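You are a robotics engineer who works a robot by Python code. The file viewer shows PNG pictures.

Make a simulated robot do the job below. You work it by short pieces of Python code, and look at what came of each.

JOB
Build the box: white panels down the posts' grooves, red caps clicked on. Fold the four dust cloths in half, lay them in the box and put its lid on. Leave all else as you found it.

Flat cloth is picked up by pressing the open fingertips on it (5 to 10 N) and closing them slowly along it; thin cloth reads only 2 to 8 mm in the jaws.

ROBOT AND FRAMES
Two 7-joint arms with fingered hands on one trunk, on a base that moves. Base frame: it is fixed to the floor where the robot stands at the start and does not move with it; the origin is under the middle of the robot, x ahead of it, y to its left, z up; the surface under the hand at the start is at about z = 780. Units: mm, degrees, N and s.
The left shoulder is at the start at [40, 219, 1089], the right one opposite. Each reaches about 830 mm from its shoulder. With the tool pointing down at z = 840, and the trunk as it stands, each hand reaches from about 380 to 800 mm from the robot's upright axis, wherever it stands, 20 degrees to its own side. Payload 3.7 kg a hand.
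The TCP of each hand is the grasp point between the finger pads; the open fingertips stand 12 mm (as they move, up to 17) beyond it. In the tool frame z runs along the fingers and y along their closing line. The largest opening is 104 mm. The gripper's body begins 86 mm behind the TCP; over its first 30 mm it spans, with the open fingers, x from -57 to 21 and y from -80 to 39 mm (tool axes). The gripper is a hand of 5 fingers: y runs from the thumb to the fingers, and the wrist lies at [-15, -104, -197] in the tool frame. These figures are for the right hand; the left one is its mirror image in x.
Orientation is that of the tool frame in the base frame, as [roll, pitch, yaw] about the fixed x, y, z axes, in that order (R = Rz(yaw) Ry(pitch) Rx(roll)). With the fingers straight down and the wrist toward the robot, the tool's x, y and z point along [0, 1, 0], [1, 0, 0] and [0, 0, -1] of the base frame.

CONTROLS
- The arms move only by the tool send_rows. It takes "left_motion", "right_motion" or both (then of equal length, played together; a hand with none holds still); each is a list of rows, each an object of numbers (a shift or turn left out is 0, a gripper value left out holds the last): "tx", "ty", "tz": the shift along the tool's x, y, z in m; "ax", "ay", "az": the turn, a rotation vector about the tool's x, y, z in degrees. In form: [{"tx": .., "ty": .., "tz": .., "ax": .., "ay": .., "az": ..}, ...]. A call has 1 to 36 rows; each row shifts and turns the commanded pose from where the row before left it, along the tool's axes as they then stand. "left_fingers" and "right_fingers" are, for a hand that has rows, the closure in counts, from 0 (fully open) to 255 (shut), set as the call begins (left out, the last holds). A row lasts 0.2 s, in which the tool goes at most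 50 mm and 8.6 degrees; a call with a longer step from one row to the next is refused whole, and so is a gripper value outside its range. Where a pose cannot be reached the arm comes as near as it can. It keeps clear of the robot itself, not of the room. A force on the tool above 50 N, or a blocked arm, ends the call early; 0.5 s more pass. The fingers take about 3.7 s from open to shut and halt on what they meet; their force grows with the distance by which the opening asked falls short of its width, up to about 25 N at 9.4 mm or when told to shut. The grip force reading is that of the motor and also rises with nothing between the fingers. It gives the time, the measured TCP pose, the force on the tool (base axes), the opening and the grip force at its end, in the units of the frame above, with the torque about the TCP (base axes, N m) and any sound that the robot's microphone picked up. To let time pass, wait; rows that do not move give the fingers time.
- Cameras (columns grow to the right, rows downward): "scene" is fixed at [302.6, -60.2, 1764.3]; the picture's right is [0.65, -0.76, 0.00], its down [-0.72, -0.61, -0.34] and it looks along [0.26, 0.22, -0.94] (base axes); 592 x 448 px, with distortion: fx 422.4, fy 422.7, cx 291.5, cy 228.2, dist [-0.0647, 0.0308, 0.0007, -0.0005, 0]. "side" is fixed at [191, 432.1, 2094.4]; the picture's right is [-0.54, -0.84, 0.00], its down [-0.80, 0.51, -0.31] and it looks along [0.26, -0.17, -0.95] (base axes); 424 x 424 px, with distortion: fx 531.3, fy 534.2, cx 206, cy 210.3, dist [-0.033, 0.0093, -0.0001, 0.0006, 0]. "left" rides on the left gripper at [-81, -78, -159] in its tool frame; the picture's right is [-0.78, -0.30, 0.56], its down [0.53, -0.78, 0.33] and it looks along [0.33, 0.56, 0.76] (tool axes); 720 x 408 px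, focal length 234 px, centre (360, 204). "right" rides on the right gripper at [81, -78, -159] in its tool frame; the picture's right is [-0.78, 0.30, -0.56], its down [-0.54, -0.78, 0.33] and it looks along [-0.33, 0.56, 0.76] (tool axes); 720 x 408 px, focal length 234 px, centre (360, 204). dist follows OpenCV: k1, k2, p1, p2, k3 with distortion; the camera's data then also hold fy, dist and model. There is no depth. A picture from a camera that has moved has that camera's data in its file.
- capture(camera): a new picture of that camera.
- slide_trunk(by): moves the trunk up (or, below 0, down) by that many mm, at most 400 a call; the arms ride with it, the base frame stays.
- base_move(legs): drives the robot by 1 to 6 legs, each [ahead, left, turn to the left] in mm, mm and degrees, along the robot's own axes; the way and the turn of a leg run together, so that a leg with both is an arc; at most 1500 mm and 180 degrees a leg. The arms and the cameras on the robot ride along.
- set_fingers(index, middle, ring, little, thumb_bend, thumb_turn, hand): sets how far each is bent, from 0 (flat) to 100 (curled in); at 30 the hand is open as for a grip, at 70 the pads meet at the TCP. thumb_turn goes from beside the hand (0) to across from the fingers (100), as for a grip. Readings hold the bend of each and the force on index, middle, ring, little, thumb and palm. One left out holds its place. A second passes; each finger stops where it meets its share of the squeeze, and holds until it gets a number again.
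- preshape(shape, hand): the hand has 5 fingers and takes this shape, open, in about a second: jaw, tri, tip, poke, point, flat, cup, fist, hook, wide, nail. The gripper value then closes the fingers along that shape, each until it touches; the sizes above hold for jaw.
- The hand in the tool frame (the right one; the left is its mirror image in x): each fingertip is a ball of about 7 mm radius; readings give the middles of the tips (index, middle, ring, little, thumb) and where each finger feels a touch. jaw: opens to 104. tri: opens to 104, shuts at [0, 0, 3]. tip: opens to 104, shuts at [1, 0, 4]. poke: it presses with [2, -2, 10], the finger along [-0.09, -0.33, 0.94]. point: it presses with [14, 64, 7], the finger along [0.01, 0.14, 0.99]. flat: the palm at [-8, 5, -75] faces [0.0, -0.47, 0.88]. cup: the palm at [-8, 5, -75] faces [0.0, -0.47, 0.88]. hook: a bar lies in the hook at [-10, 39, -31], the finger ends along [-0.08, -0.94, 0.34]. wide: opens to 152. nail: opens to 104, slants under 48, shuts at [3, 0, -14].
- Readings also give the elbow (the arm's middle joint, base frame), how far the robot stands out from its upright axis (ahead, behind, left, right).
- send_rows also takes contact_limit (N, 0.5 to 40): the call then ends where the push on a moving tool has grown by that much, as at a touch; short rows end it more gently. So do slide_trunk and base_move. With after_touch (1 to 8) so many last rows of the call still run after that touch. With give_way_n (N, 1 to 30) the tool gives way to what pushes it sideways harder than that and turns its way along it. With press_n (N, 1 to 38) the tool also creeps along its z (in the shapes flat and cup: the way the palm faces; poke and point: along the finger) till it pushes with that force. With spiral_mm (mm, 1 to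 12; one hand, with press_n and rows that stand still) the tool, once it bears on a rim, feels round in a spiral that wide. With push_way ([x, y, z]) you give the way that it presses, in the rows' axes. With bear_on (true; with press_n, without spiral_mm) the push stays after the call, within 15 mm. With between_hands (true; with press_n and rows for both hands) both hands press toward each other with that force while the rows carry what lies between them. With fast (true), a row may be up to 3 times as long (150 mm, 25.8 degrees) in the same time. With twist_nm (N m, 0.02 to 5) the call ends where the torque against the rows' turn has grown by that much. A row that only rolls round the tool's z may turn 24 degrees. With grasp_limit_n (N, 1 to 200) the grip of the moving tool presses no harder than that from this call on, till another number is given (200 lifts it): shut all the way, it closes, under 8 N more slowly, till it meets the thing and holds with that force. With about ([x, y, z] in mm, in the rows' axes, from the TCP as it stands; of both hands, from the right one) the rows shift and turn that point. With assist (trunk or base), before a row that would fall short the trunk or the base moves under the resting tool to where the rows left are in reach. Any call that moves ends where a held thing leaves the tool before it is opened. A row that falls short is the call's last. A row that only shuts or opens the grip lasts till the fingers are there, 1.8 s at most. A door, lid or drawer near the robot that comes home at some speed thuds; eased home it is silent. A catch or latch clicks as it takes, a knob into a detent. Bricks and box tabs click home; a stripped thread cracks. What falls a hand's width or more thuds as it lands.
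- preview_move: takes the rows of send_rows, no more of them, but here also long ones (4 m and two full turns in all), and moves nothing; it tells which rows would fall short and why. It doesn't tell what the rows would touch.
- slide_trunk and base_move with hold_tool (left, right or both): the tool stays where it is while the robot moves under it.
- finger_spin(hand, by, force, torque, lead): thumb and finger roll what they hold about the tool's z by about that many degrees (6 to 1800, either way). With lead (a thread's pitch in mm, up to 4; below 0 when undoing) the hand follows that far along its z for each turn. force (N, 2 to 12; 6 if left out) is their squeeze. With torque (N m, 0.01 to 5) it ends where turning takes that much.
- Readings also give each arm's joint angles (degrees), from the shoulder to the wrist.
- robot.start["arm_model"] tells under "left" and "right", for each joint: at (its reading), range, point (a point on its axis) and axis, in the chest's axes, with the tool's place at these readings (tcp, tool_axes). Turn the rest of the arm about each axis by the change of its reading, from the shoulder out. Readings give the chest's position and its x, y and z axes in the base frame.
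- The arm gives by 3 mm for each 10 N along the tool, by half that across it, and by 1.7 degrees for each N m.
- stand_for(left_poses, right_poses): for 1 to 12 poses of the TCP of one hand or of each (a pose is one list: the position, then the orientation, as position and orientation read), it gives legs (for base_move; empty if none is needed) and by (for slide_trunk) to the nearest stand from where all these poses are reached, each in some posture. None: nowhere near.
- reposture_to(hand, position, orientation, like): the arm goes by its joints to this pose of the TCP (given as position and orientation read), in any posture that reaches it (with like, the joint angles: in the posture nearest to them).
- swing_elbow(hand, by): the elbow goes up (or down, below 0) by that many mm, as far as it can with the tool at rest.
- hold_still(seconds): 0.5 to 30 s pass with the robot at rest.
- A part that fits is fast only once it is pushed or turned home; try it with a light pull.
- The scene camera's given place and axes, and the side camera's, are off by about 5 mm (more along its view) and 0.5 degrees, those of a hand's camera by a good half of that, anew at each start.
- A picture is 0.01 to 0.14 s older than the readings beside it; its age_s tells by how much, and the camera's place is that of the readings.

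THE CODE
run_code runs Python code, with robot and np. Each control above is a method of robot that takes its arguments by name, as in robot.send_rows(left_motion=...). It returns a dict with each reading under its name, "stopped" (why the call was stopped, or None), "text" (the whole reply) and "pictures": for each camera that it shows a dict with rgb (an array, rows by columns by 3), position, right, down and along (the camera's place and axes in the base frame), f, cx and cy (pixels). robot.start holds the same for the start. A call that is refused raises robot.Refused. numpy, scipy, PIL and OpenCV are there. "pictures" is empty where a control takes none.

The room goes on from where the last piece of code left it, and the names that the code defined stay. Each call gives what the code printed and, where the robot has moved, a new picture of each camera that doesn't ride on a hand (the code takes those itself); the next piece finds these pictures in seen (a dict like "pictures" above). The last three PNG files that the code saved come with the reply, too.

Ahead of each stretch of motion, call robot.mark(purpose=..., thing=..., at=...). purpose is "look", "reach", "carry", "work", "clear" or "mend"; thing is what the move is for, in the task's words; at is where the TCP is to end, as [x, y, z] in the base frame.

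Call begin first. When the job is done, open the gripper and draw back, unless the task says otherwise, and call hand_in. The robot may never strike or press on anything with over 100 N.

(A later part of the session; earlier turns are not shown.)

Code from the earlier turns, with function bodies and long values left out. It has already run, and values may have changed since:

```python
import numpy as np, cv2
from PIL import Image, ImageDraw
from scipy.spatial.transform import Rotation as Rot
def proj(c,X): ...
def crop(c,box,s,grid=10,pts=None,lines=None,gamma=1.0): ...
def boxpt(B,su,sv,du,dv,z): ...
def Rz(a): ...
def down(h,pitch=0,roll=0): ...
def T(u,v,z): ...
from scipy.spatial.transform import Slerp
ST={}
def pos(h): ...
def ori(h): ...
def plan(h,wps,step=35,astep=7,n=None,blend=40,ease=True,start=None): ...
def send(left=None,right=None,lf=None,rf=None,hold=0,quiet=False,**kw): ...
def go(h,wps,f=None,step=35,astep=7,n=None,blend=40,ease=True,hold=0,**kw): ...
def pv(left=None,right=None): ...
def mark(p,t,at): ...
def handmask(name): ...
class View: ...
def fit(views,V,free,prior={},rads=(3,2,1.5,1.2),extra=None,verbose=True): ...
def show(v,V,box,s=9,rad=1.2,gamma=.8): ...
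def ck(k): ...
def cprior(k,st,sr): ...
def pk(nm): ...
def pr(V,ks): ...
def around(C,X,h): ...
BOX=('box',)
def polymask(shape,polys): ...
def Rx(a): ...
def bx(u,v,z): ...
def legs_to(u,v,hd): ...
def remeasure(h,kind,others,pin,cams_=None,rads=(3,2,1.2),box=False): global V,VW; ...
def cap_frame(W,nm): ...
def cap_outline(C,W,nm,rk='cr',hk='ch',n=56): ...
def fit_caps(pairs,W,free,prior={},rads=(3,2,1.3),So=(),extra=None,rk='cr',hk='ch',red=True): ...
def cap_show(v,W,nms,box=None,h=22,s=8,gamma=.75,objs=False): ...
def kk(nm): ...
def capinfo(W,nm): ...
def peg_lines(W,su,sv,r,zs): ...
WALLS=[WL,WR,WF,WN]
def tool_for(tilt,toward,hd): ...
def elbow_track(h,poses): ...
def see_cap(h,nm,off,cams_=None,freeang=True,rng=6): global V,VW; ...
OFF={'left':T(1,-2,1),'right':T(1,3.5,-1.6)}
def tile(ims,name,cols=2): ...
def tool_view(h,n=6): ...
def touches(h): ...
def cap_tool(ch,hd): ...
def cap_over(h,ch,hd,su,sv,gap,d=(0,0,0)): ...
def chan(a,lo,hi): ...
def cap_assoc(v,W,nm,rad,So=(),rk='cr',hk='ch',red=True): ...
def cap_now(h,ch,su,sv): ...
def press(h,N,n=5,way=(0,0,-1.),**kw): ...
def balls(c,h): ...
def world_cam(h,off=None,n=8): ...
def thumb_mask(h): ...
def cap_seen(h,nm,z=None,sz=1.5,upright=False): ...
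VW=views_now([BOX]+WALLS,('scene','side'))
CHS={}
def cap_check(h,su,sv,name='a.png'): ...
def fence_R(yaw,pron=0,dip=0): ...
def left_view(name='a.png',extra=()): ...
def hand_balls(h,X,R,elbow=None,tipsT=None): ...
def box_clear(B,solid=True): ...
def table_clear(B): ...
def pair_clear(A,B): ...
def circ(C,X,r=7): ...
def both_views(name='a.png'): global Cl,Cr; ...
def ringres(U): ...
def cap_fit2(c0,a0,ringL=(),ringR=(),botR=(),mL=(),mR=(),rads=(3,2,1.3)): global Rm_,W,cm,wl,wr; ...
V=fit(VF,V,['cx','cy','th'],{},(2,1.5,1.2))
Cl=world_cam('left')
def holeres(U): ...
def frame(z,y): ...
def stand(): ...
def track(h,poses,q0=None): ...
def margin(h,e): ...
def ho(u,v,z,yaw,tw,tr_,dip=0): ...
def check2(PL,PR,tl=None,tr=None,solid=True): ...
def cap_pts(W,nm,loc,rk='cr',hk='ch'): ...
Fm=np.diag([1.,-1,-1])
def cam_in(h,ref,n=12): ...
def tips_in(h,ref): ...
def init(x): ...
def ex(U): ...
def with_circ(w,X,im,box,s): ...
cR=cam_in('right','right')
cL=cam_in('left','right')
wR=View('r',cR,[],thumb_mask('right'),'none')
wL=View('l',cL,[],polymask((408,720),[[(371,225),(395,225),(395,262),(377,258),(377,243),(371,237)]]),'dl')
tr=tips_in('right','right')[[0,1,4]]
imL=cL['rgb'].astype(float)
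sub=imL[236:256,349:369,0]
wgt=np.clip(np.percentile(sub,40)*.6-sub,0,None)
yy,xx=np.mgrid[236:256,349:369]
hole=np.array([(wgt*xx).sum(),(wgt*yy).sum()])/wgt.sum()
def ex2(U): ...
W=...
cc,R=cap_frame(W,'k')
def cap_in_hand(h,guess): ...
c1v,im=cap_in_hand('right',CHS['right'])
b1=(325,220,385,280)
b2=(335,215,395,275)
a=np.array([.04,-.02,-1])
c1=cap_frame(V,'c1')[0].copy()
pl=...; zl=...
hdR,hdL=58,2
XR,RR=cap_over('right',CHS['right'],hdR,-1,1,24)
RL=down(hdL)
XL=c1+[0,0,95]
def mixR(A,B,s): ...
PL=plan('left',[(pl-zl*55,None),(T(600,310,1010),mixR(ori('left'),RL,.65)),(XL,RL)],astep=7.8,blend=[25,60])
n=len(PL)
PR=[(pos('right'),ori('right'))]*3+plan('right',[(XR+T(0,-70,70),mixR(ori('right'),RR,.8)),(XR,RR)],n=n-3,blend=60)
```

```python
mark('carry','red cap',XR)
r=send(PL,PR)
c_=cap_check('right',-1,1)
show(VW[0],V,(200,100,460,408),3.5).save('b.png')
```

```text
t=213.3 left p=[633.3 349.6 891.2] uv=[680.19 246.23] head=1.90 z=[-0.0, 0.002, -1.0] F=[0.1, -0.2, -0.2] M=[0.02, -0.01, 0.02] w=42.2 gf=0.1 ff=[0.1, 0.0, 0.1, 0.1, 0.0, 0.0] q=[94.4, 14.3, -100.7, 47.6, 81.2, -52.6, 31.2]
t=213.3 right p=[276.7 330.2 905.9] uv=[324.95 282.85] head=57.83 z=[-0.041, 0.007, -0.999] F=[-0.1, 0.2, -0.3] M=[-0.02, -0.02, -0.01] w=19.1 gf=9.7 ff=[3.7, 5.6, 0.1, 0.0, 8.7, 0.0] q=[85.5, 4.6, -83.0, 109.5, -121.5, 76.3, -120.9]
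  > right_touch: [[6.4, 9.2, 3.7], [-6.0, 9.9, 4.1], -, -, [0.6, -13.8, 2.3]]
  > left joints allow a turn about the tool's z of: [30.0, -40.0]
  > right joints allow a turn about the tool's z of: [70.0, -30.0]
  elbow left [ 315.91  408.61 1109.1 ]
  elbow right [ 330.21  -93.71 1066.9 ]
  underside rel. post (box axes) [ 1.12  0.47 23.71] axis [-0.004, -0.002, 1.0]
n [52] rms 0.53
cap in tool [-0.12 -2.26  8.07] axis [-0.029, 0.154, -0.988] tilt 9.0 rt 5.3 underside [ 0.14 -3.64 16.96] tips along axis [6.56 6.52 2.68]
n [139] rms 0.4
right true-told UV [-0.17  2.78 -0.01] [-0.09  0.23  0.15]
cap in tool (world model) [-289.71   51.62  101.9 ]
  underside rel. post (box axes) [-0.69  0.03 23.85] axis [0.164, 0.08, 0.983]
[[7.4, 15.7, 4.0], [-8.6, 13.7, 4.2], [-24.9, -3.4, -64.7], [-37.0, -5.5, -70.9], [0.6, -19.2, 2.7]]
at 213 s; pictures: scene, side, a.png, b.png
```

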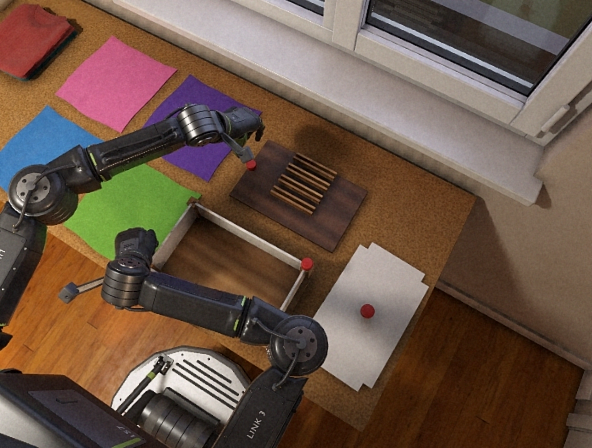

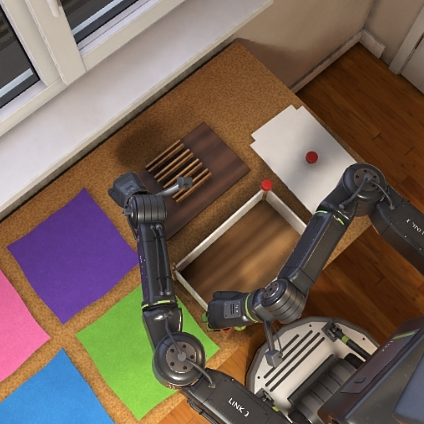

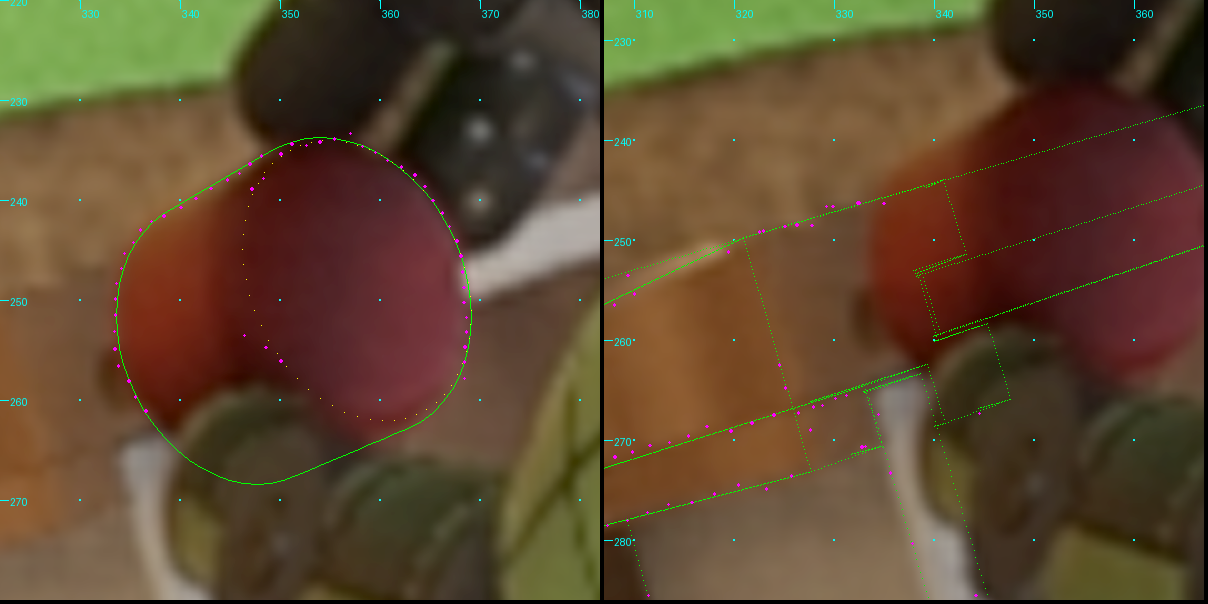

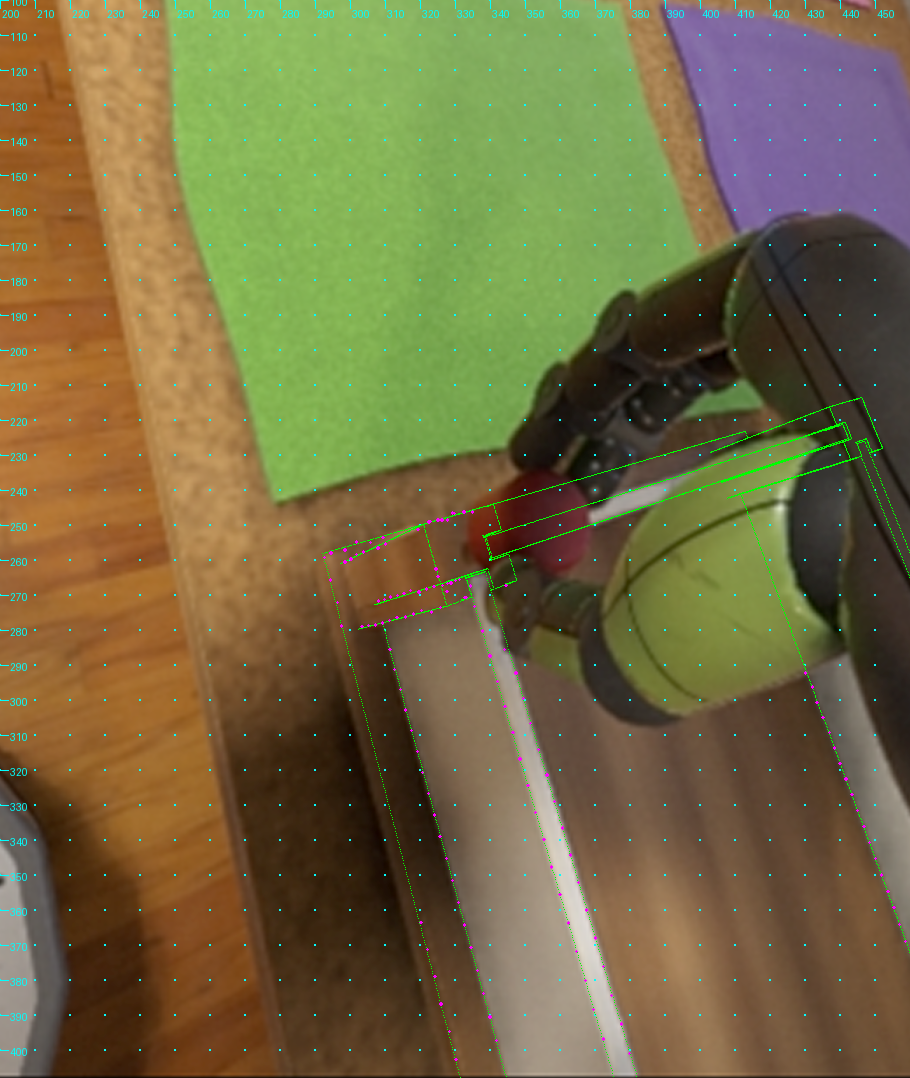

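```python
def cap_in_hand2(h,guess,mask=None,ring=False,sa=.06,n=24):
    w=View('t',cam_in(h,h,n),[],thumb_mask(h) if mask is None else polymask((408,720),mask),'none'); w.ring=ring
    W={k:V[k] for k in('cr','ch','cb','cb2','rb')}; c0=Fm@guess[0];a0=Fm@guess[1]; W.update(zip(kk('k'),[*c0,a0[0]/a0[2],a0[1]/a0[2]])); W['rt']=5.4
    tb=tips_in(h,h)[[0,1,4]]
    def ex(U):
        cc,R=cap_frame(U,'k'); d=(tb-cc)@R; return (np.hypot(d[:,0],d[:,1])-U['cr']-U['rt'])/.7
    W=fit_caps([(w,'k')],W,kk('k')+['rt'],{'rt':(5.4,.7),'kz':(W['kz'],1.2),'kax':(W['kax'],sa),'kay':(W['kay'],sa)},rads=(3,2,1.3),extra=ex)
    cc,R=cap_frame(W,'k'); a=Fm@R[:,2]; print('cap in tool',Fm@cc,'axis',a.round(3).tolist(),'tilt %.1f'%np.degrees(np.arccos(-a[2])),'rt %.1f'%W['rt'],'underside',Fm@cc-a*V['ch']/2,'tips along axis',((tb-cc)@R)[:,2])
    bx_=around(w.cam,cc,28); im=w.cam['rgb'].astype(float)
    ch_=np.repeat((np.clip(((im[...,0]-im[...,1])/(im[...,0]+15)-.1)/.6,0,1)*255).astype(np.uint8)[...,None],3,2)
    return (Fm@cc,a),[cap_show(w,W,'k',box=bx_,s=12,gamma=.5),crop(ch_,bx_,12),crop(w.cam,bx_,12,gamma=.5)]
MR=[[(338,264),(343,258.5),(351,258),(356,263),(356,280),(338,280)]]
c_,ims=cap_in_hand2('right',CHS['right'],MR); tile(ims,'a.png',3); cap_now('right',c_,-1,1)
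```

```text
n [55] rms 0.6
cap in tool [-0.33 -1.82  8.96] axis [0.045, 0.052, -0.998] tilt 3.9 rt 5.4 underside [-0.73 -2.29 17.94] tips along axis [6.2  5.19 5.38]
  underside rel. post (box axes) [ 0.82  0.45 22.82] axis [0.041, 0.054, 0.998]
at 213 s; pictures: a.png
```

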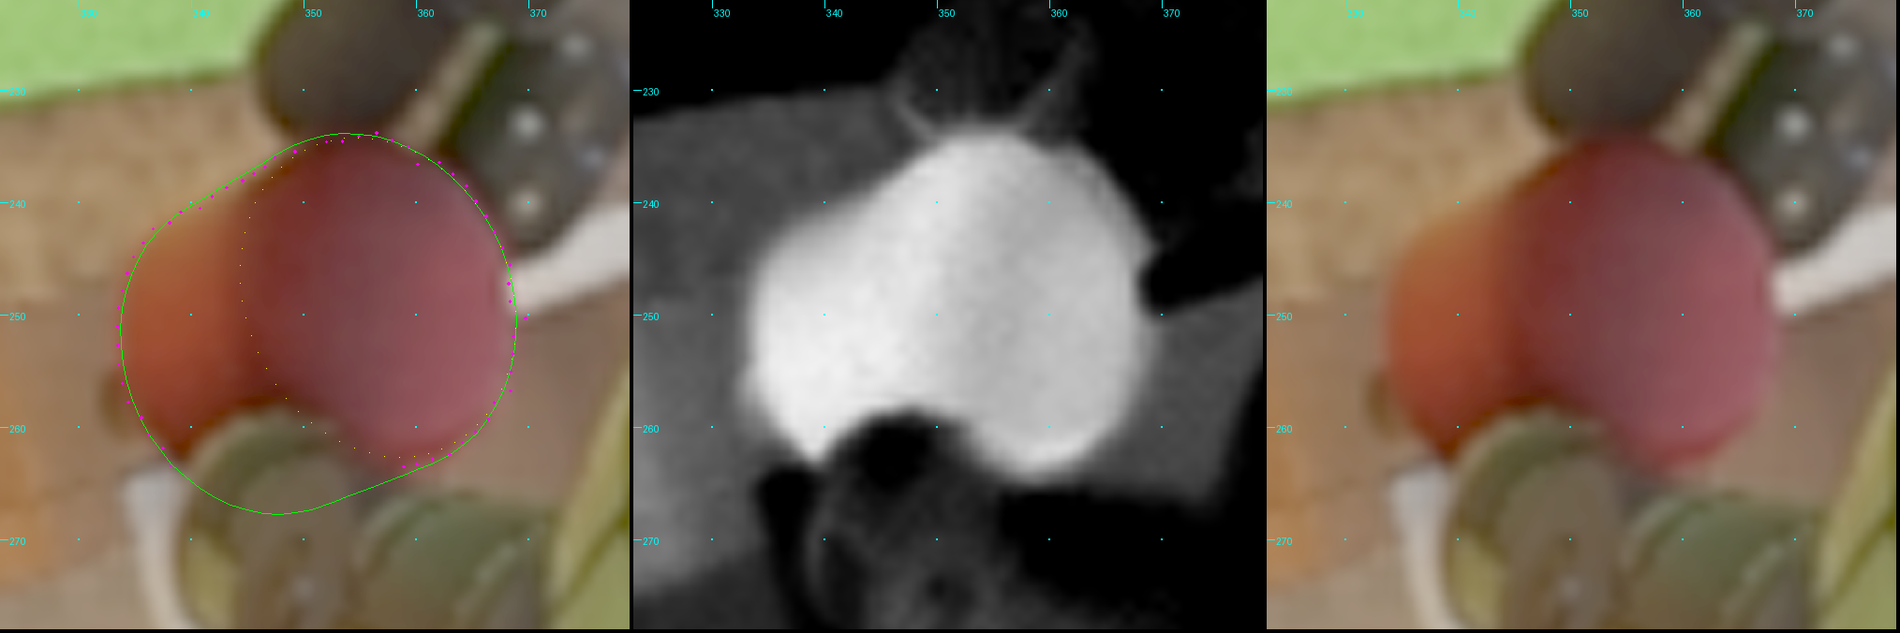

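```python
a=np.array([.04,.03,-1]);a/=np.linalg.norm(a);CHS['right']=(np.array([-.4,-2.5,17.4])+a*9,a)
X1,RR=cap_over('right',CHS['right'],hdR,-1,1,11.5); mark('carry','red cap',X1-[0,0,10])
go('right',[(X1,RR)],n=3,quiet=True); print(ST['right_fingertips'])
pt,Rt=see_cap('right','c3',OFF['right'],('right',)); cap_now('right',CHS['right'],-1,1)
c_,ims=cap_in_hand2('right',CHS['right'],MR); cap_now('right',c_,-1,1)
tile(ims[:2]+[show(VW[0],V,(310,225,366,281),12,gamma=.55)],'a.png',3)
```

```text
[[7.4, 15.7, 4.0], [-8.3, 15.2, 3.8], [-24.9, -3.4, -64.7], [-37.0, -5.5, -70.9], [0.2, -19.4, 2.9]]
n [135] rms 0.57
right true-told UV [-0.11  2.81 -0.15] [-0.14  0.28  0.3 ]
cap in tool (world model) [-289.38   48.24   90.74]
  underside rel. post (box axes) [ 0.13 -0.54 11.63] axis [0.005, 0.0, 1.0]
n [56] rms 0.56
cap in tool [-0.5  -1.75  9.57] axis [0.014, 0.073, -0.997] tilt 4.3 rt 5.7 underside [-0.62 -2.41 18.54] tips along axis [6.94 6.88 5.37]
  underside rel. post (box axes) [ 0.35 -0.56 10.48] axis [0.053, 0.015, 0.998]
at 214 s; pictures: scene, side, a.png
```

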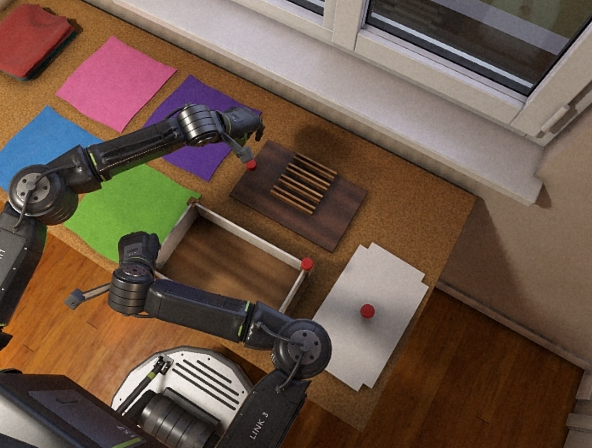

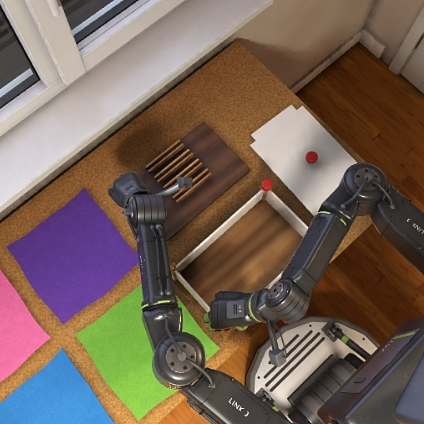

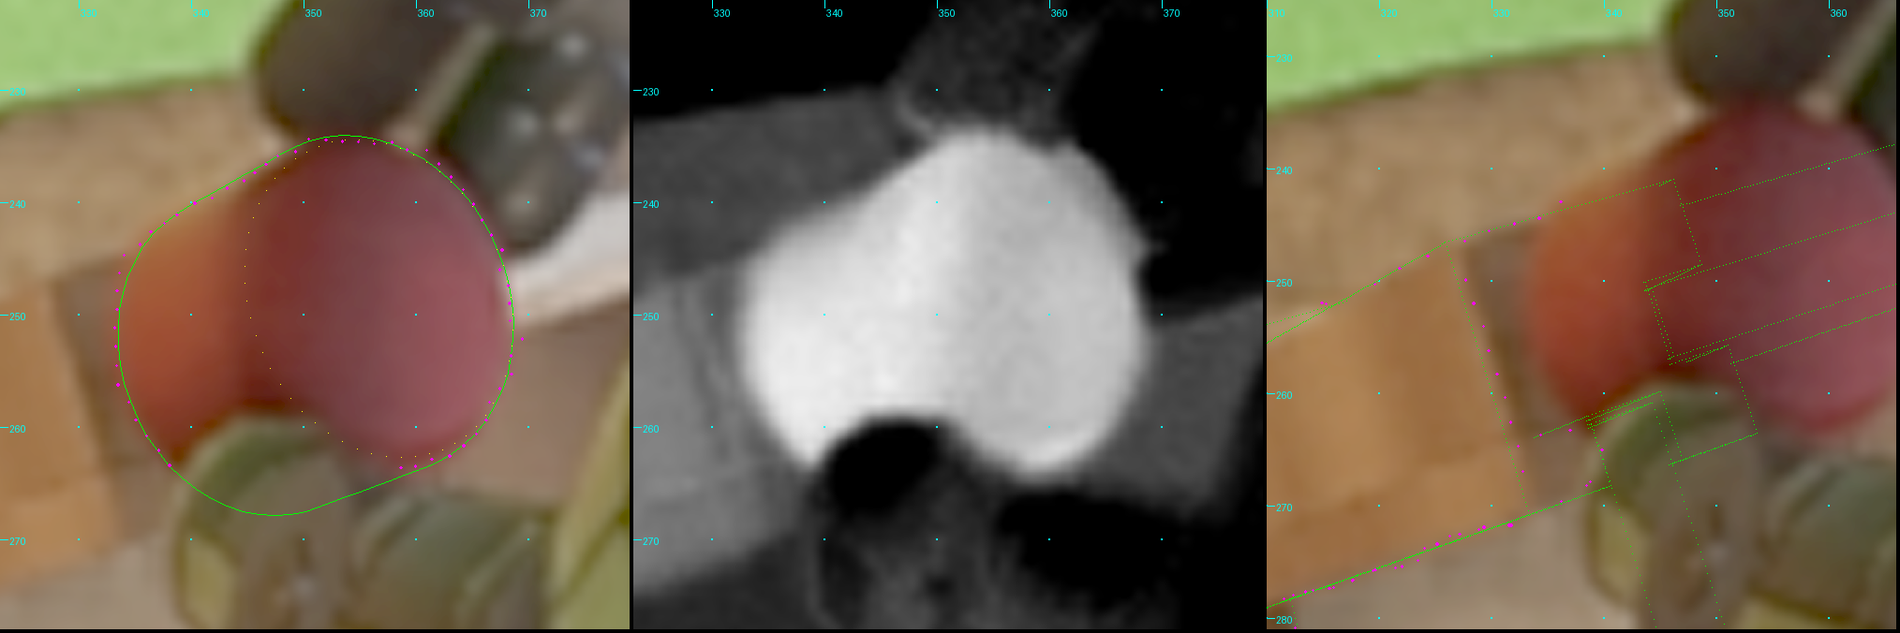

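```python
p0=pos('right'); mark('work','red cap',p0-[0,0,11])
r=go('right',[(p0+bx(0,.5,-2),None),(p0+bx(0,.5,-11.5),None)],n=6,ease=False,contact_limit=2.5,blend=0); print(ST['right_fingertips'])
pt,Rt=see_cap('right','c3',OFF['right'],('right',)); cap_now('right',CHS['right'],-1,1)
c_,ims=cap_in_hand2('right',CHS['right'],MR); cap_now('right',c_,-1,1)
tile(ims[:2]+[show(VW[0],V,(310,225,366,281),12,gamma=.55)],'a.png',3)
```

```text
STOPPED: stopped in row 4 (right hand): the force on the tool changed by as much as was asked; the commanded pose now lies on the row's line, as far along as the tool got
t=215.5 right p=[276.2 328.7 891.8] uv=[324.22 281.45] head=57.83 z=[-0.023, 0.045, -0.999] F=[-0.6, -0.7, -0.3] M=[-0.01, 0.01, 0.01] w=19.1 gf=12.0 ff=[4.5, 5.5, 0.0, 0.1, 10.9, 0.0] q=[83.5, 6.0, -84.8, 111.7, -126.2, 74.2, -119.0]
  > right_touch: [[6.5, 9.9, 4.5], [-5.5, 10.5, 2.7], -, -, [0.6, -14.5, 2.8]]
  > right joints allow a turn about the tool's z of: [70.0, -30.0]
  > stopped in row 4 (right hand): the force on the tool changed by as much as was asked; the commanded pose now lies on the row's line, as far along as the tool got
  elbow right [ 329.14 -101.74 1055.  ]
[[8.3, 14.7, 4.0], [-9.4, 14.0, 3.0], [-24.9, -3.4, -64.7], [-37.0, -5.5, -70.9], [0.8, -19.0, 2.8]]
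n [133] rms 0.55
right true-told UV [-0.31  3.05 -0.55] [-0.13  0.29  0.36]
cap in tool (world model) [-289.78   47.69   87.64]
  underside rel. post (box axes) [-0.01 -0.    8.62] axis [0.005, 0.0, 1.0]
n [55] rms 0.64
cap in tool [-0.15 -2.21  8.82] axis [0.027, 0.094, -0.995] tilt 5.6 rt 5.4 underside [-0.4  -3.05 17.78] tips along axis [6.63 7.07 4.44]
  underside rel. post (box axes) [-0.39 -0.39  8.23] axis [0.058, 0.039, 0.998]
at 216 s; pictures: scene, side, a.png
```

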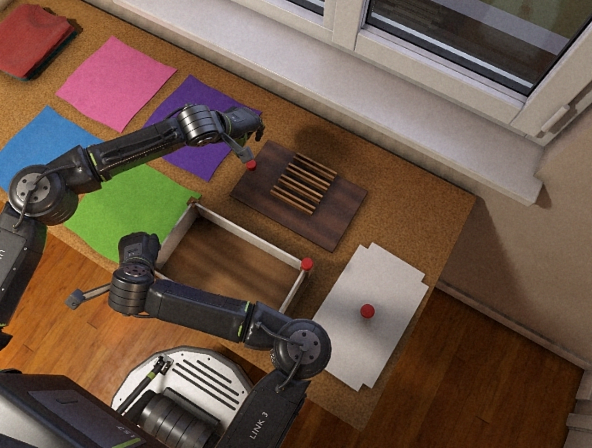

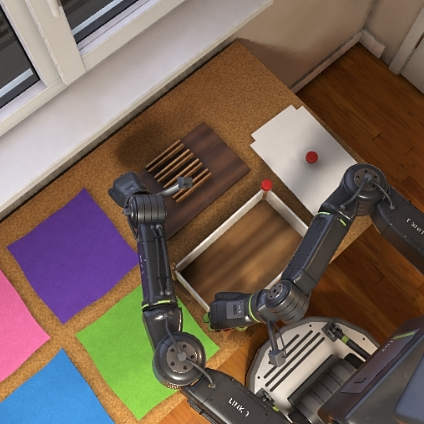

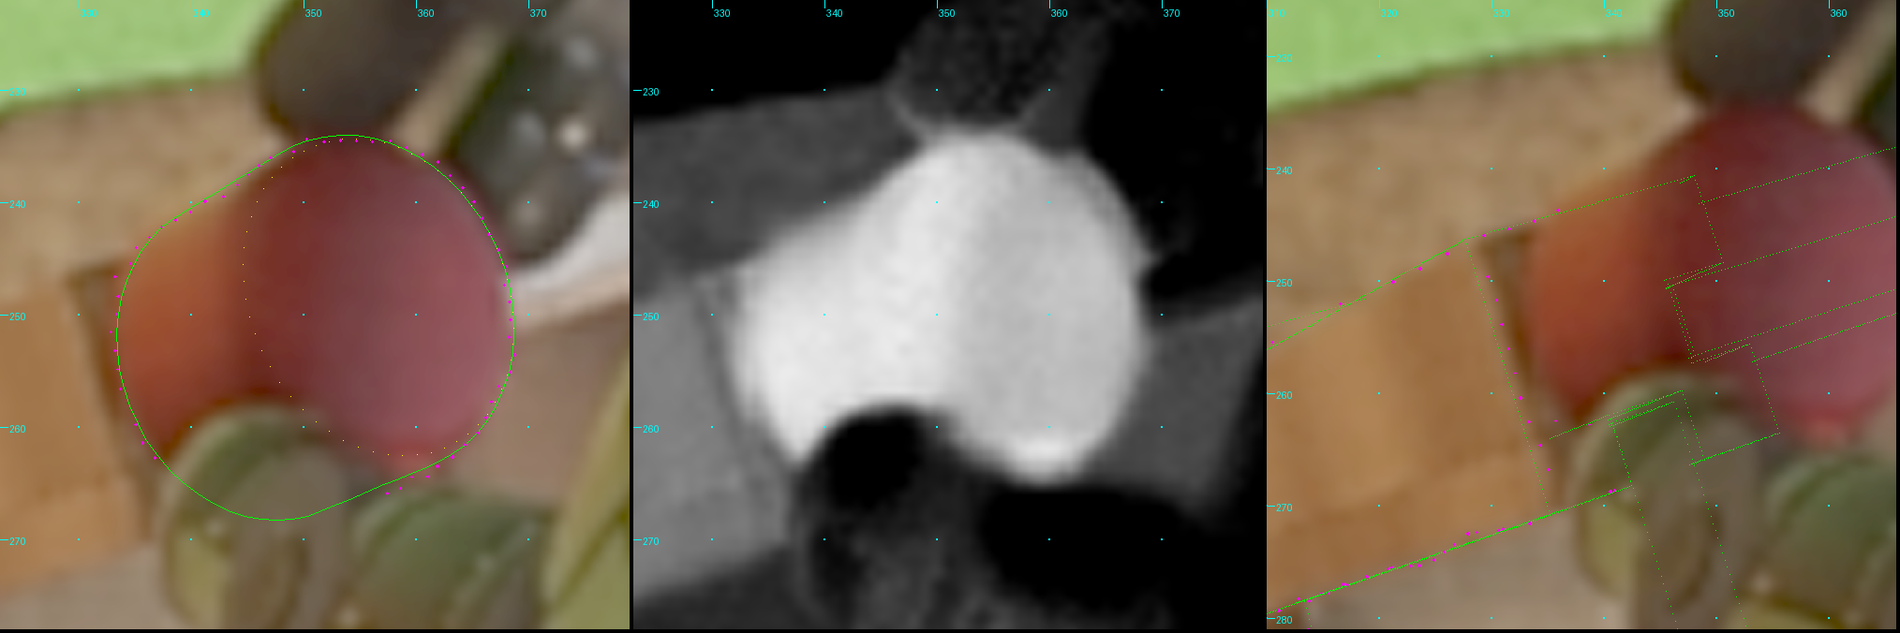

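```python
Cs_=dict(Cl); Cs_['name']='left'
vm=View('l',Cs_,[BOX]+WALLS,handmask('left')|polymask((408,720),[[(355,0),(355,215),(366,238),(378,250),(392,254),(400,240),(430,200),(430,0)]]),'old')
W=dict(V);W.update({k:0. for k in ck('old')})
W=fit([vm],W,ck('old'),cprior('old',3,.5),(2.5,1.8,1.2)); pr(W,ck('old'))
box=(350,230,390,270)
im=show(vm,W,box,22,gamma=.7); d=ImageDraw.Draw(im)
for L in peg_lines(W,-1,1,4,[V['zt'],V['zt']+8]): q=(proj(vm.C(W),np.array(L))-box[:2])*22; d.line([tuple(p) for p in q],fill=(0,255,255))
g=Cs_['rgb'].astype(float); g=(np.clip((g-np.array([110,60,20]))/np.array([80,80,80]),0,1)*255).astype(np.uint8)
tile([im,crop(g,box,22)],'a.png')
```

```text
n [309] rms 0.52
old_c0=0.22±0.43  old_c1=-0.58±0.31  old_c2=-0.11±0.34  old_c3=-0.27±0.05  old_c4=-0.28±0.08  old_c5=0.20±0.06
at 216 s; pictures: a.png
```

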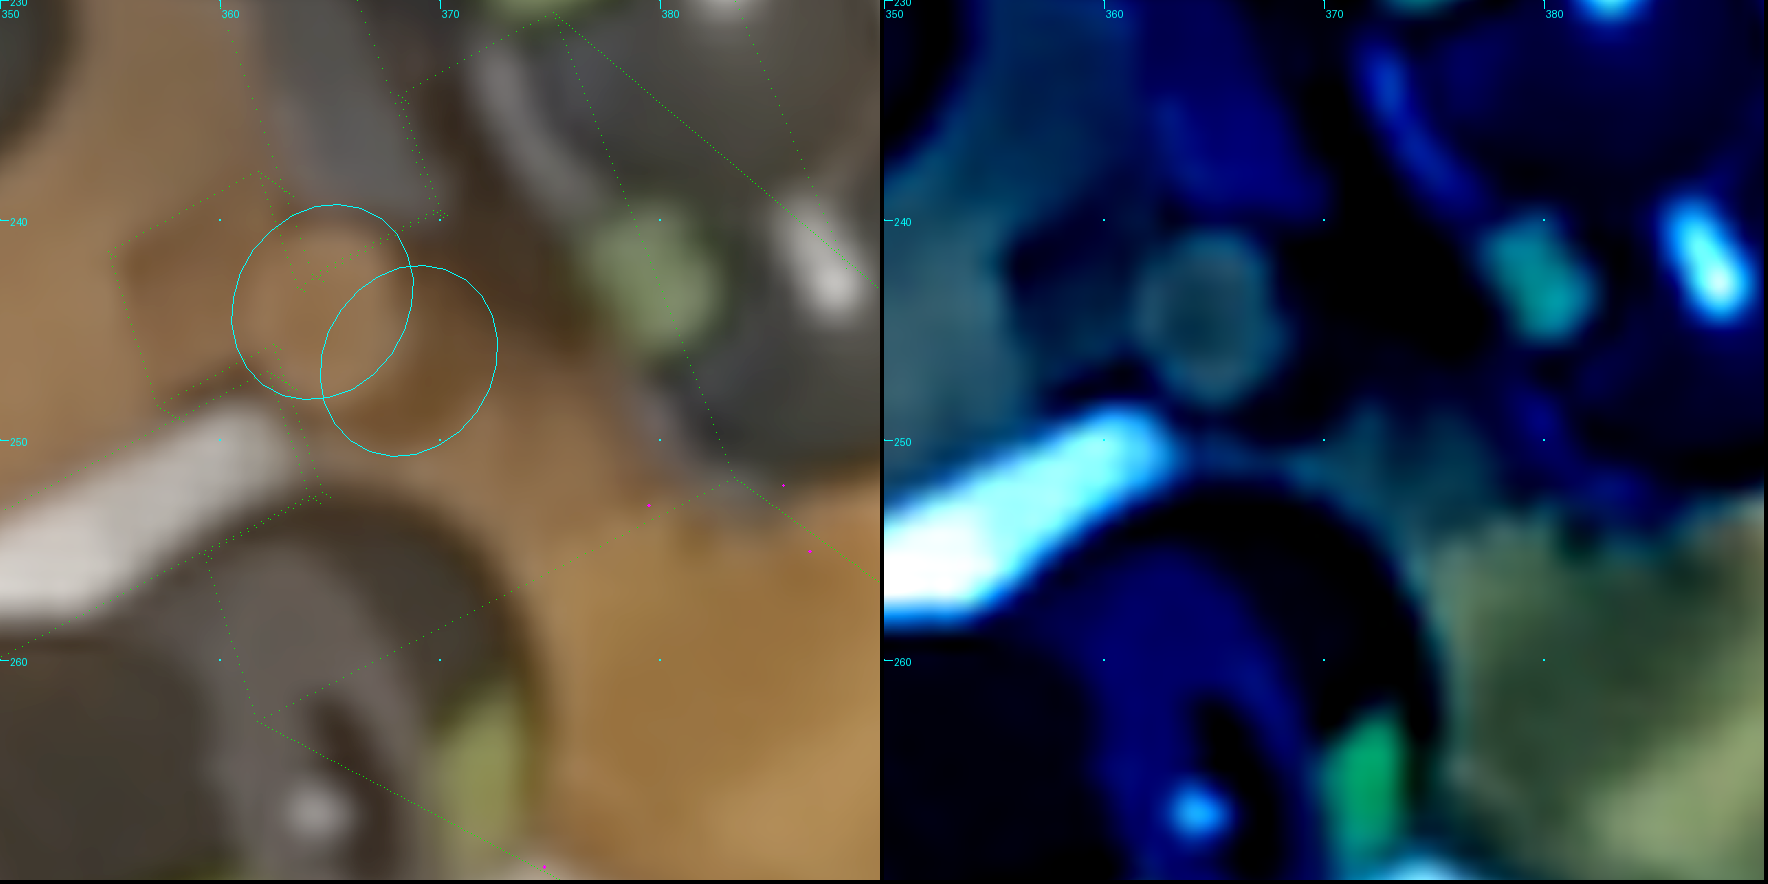

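```python
F0=np.array(ST['right_force']); p0=pos('right')
r=go('right',[(p0+[0,0,-3.2],None)],n=3,ease=False,hold=2); print(ST['right_fingertips'],'dF box axes',Rz(-V['th'])@(np.array(ST['right_mean force'])-[-.1,.2,-.3]))
pt,Rt=see_cap('right','c3',OFF['right'],('right',)); cap_now('right',CHS['right'],-1,1)
c_,ims=cap_in_hand2('right',CHS['right'],MR); cap_now('right',c_,-1,1)
tile(ims[:2]+[show(VW[0],V,(310,225,366,281),12,gamma=.55)],'a.png',3)
```

```text
t=216.6 right p=[275.9 329.  888.9] uv=[323.97 281.79] head=57.83 z=[-0.023, 0.045, -0.999] F=[-0.4, -0.9, -0.1] M=[0.01, 0.0, 0.0] w=19.1 gf=9.8 ff=[2.8, 4.6, 0.1, 0.0, 9.0, 0.0] q=[83.2, 6.0, -85.1, 111.7, -126.6, 74.0, -118.9]
  > left_mean force: [0.0, -0.1, -0.17]
  > right_mean force: [-0.35, -0.9, -0.14]
  > right_touch: [[5.5, 10.1, 2.4], [-5.9, 9.4, 4.4], -, -, [0.4, -13.9, 3.6]]
  > right joints allow a turn about the tool's z of: [70.0, -30.0]
  elbow right [ 328.95 -101.61 1052.9 ]
[[9.4, 14.1, 3.3], [-9.4, 14.0, 3.0], [-24.9, -3.4, -64.7], [-37.0, -5.5, -70.9], [0.3, -20.1, 3.3]] dF box axes [-0.44 -1.04  0.16]
n [136] rms 0.54
right true-told UV [-0.03  2.86 -0.68] [-0.24  0.3   0.38]
cap in tool (world model) [-289.66   47.66   84.77]
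  underside rel. post (box axes) [0.03 0.15 5.59] axis [0.005, 0.0, 1.0]
n [52] rms 0.75
cap in tool [ 0.21 -2.41  8.49] axis [0.022, 0.078, -0.997] tilt 4.6 rt 5.7 underside [ 0.01 -3.11 17.46] tips along axis [6.66 6.54 3.8 ]
  underside rel. post (box axes) [-0.69 -0.02  5.53] axis [0.051, 0.023, 0.998]
at 217 s; pictures: scene, side, a.png
```

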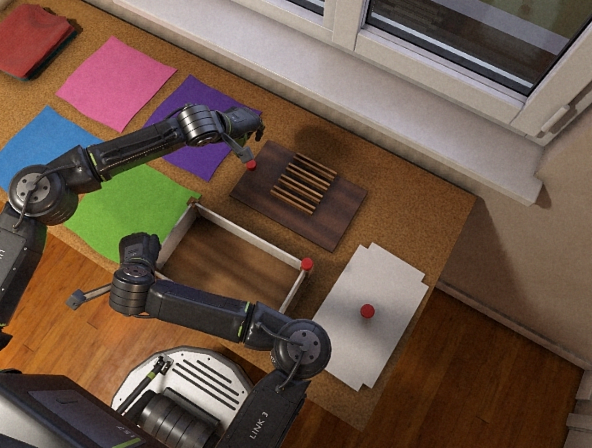

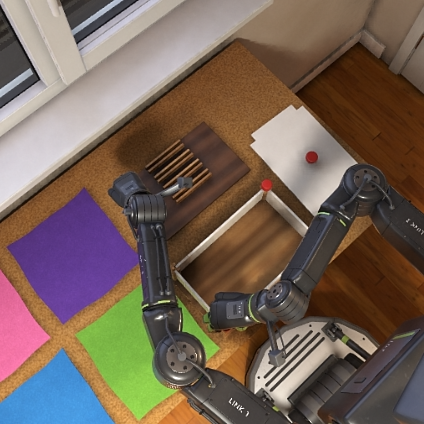

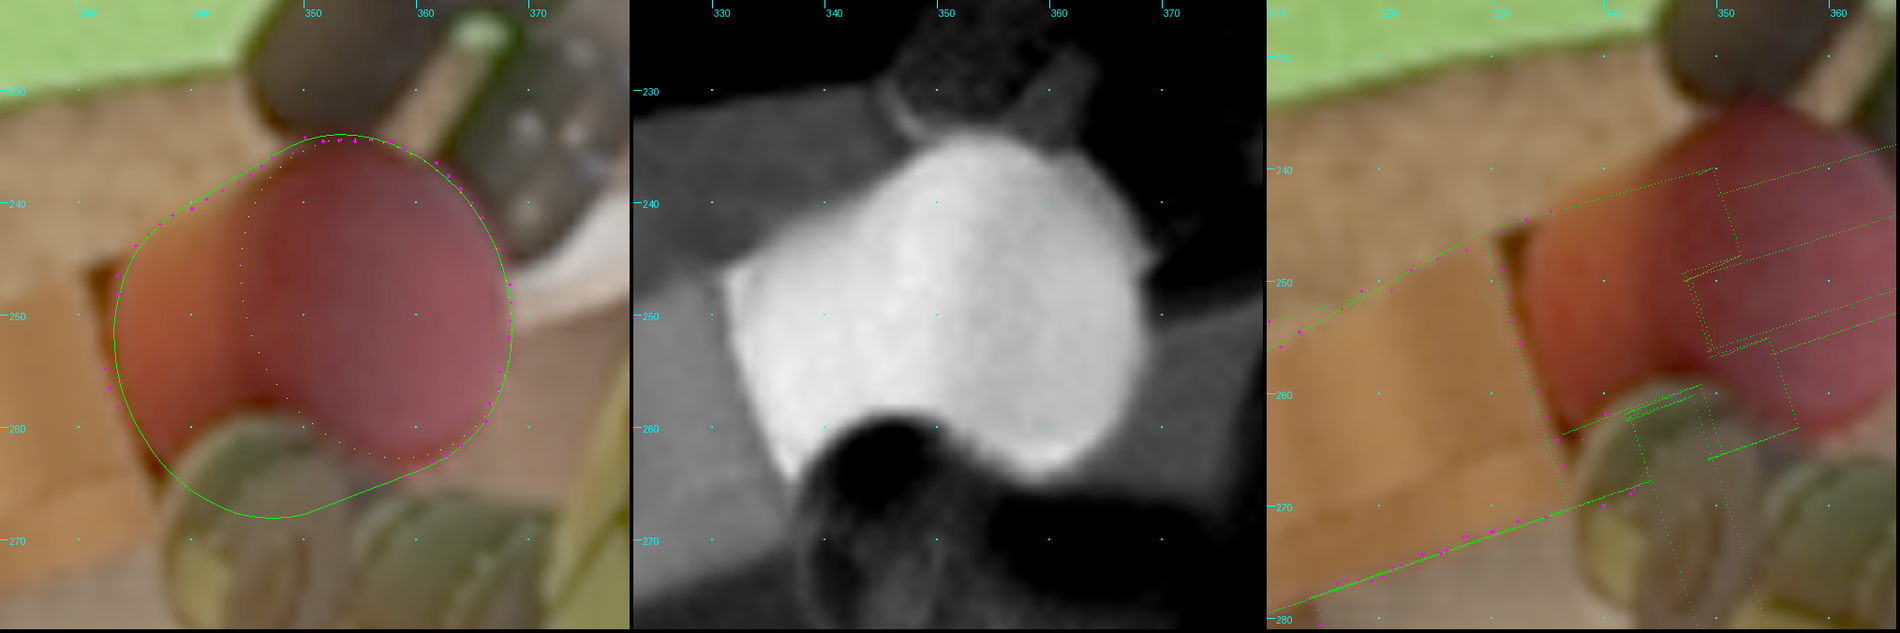

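```python
p0=pos('right')
r=go('right',[(p0+bx(-.1,-.3,-5.5),None)],n=3,ease=False,contact_limit=6); cap_now('right',CHS['right'],-1,1); print(ST['right_fingertips'])
u=pos('right')+OFF['right']+ori('right')@(CHS['right'][0]-CHS['right'][1]*9)-boxpt(V,-1,1,0,0,V['zt'])
if u[2]<4:
    r=press('right',35,7,grasp_limit_n=200,right_fingers=255)
pt,Rt=see_cap('right','c3',OFF['right'],('right',)); cap_now('right',CHS['right'],-1,1)
c_,ims=cap_in_hand2('right',CHS['right'],MR); cap_now('right',c_,-1,1); print(ST['right_fingertips'])
tile(ims[::2]+[show(VW[0],V,(310,225,366,281),12,gamma=.55)],'a.png',3)
```

```text
t=217.7 right p=[275.9 328.8 885.6] uv=[323.94 281.59] head=57.83 z=[-0.022, 0.047, -0.999] F=[-0.9, -1.5, 4.5] M=[-0.04, 0.01, 0.0] w=19.8 gf=13.9 ff=[4.9, 7.4, 0.0, 0.0, 13.3, 0.0] q=[82.9, 6.1, -85.5, 111.7, -127.2, 73.6, -118.9]
  > right_touch: [[6.0, 9.5, 2.7], [-6.6, 10.0, 2.9], -, -, [0.5, -14.4, 3.1]]
  > right joints allow a turn about the tool's z of: [70.0, -30.0]
  elbow right [ 328.98 -102.73 1050.9 ]
  underside rel. post (box axes) [ 0.01 -0.03  2.29] axis [0.004, -0.001, 1.0]
[[7.8, 14.1, 2.6], [-9.1, 12.5, 3.6], [-24.9, -3.4, -64.7], [-37.0, -5.5, -70.9], [-0.4, -18.5, 3.1]]
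t=219.5 right p=[275.6 329.5 876.6] uv=[323.75 282.33] head=57.89 z=[-0.016, 0.06, -0.998] F=[-1.9, -5.7, 32.5] M=[-0.18, 0.05, 0.01] w=16.2 gf=25.0 ff=[10.1, 15.6, 0.0, 0.0, 34.5, 0.0] q=[81.7, 6.2, -86.7, 111.5, -129.3, 72.3, -118.6]
  > left_mean force: [0.13, -0.14, -0.13]
  > right_mean force: [-1.38, -4.23, 24.21]
  > right_touch: [[6.4, 7.4, 2.1], [-8.1, 8.7, 2.2], -, -, [0.1, -15.4, 4.5]]
  > right joints allow a turn about the tool's z of: [80.0, -30.0]
  > heard: snap
  elbow right [ 327.74 -103.54 1043.9 ]
n [119] rms 0.44
right true-told UV [-0.27  2.91 -0.13] [-0.18  0.3   0.24]
cap in tool (world model) [-289.99   46.79   73.09]
  underside rel. post (box axes) [-0.25  0.97 -6.19] axis [-0.004, -0.012, 1.0]
n [22] rms 0.81
cap in tool [-0.94 -3.11  8.89] axis [0.037, 0.082, -0.996] tilt 5.2 rt 4.4 underside [-1.27 -3.85 17.85] tips along axis [8.01 7.84 5.04]
  underside rel. post (box axes) [-0.52 -0.58 -6.73] axis [0.033, 0.025, 0.999]
[[8.9, 11.2, 2.4], [-10.7, 10.8, 1.8], [-24.9, -3.4, -64.7], [-37.0, -5.5, -70.9], [1.2, -19.0, 2.6]]
at 220 s; pictures: scene, side, a.png
```

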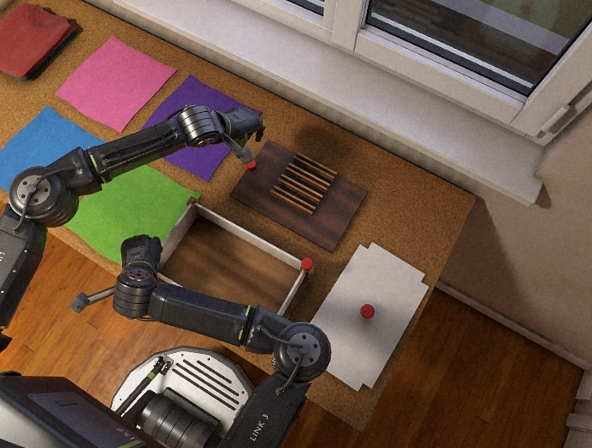

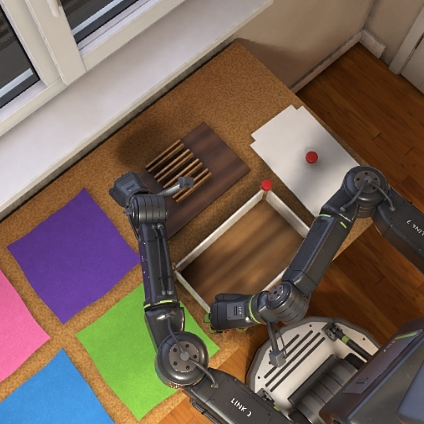

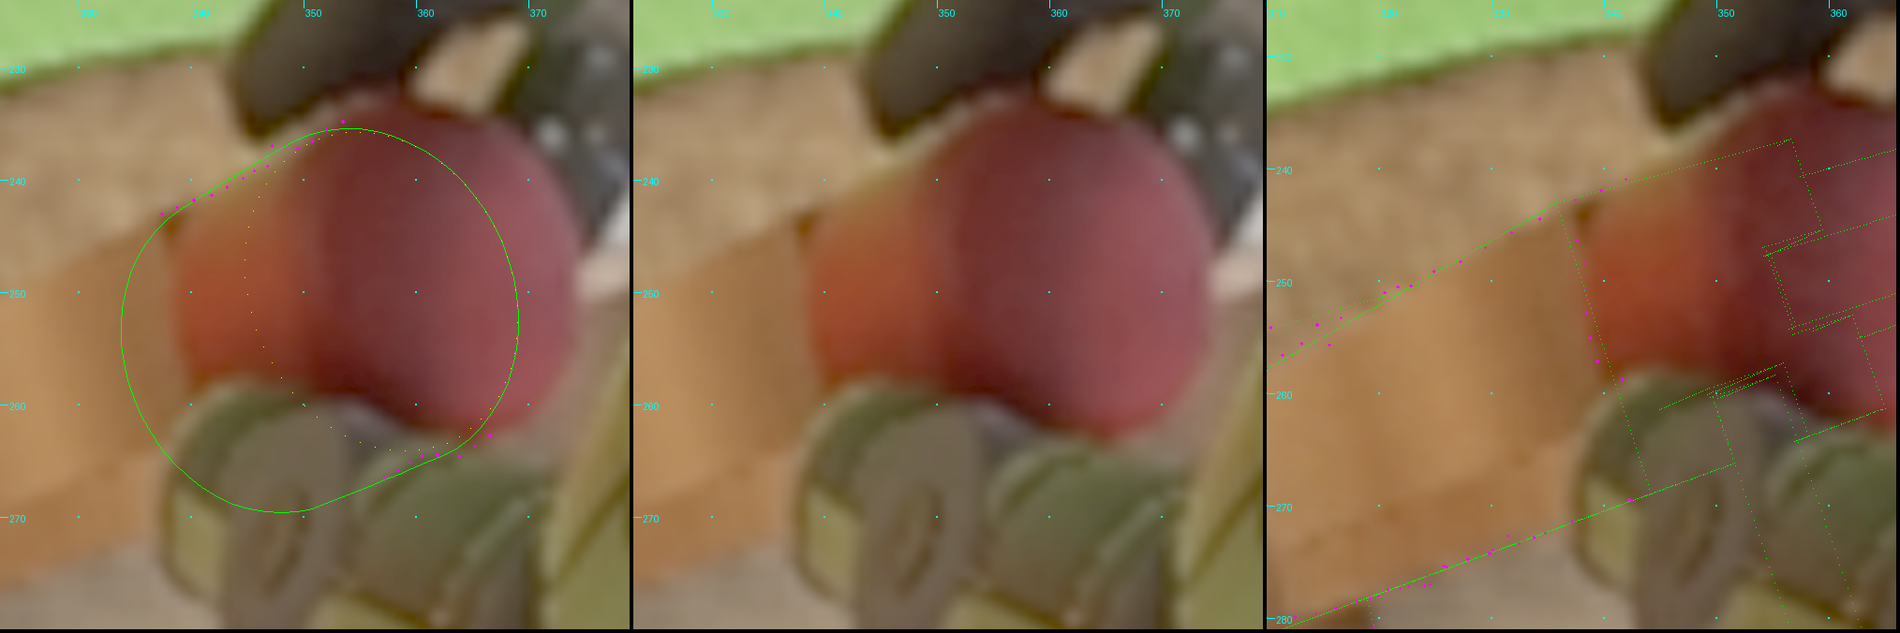

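```python
p0=pos('right')
r=go('right',[(p0+[0,0,20.5],None)],n=4,ease=False,hold=2); print(ST['right_fingertips'])
pt,Rt=see_cap('right','c3',OFF['right'],('right',))
g=(Rt.T@(boxpt(V,-1,1,0,0,V['zt']+9.3)-pt),Rt.T@[0,0,1.])
c_,ims=cap_in_hand2('right',g,[[(338,264),(343,257.5),(351,257),(360,262),(360,280),(338,280)]]); cap_now('right',c_,-1,1)
tile(ims[::2]+[show(VW[0],V,(320,225,376,281),12,gamma=.55)],'a.png',3)
```

```text
t=221.2 right p=[275.9 329.3 878.7] uv=[324.02 282.09] head=58.03 z=[-0.016, 0.047, -0.999] F=[-0.9, 0.7, -0.4] M=[0.02, -0.12, 0.04] w=15.5 gf=24.9 ff=[10.5, 14.2, 0.0, 0.0, 20.1, 0.1] q=[82.6, 6.1, -86.6, 111.9, -128.4, 73.0, -118.4]
  > left_mean force: [0.08, -0.16, -0.11]
  > right_mean force: [-1.15, -0.13, -0.37]
  > right_touch: [[5.5, 8.7, 1.8], [-8.0, 7.7, 1.8], -, -, [0.4, -15.2, 1.7]]
  > right joints allow a turn about the tool's z of: [70.0, -30.0]
  elbow right [ 329.06 -102.84 1049.  ]
[[7.8, 11.9, 2.7], [-10.8, 12.3, 3.3], [-24.9, -3.4, -64.7], [-37.0, -5.5, -70.9], [1.2, -19.0, 2.6]]
n [116] rms 0.42
right true-told UV [-0.55  3.1  -0.03] [-0.24  0.25  0.19]
cap in tool (world model) [-289.5    47.22   77.17]
n [53] rms 0.72
cap in tool [-0.67 -2.18  2.8 ] axis [0.098, 0.067, -0.993] tilt 6.8 rt 4.7 underside [-1.55 -2.78 11.74] tips along axis [ 1.87 -0.52 -0.74]
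  underside rel. post (box axes) [ 0.4  -0.56  1.64] axis [-0.02, 0.067, 0.998]
at 221 s; pictures: scene, side, a.png
```

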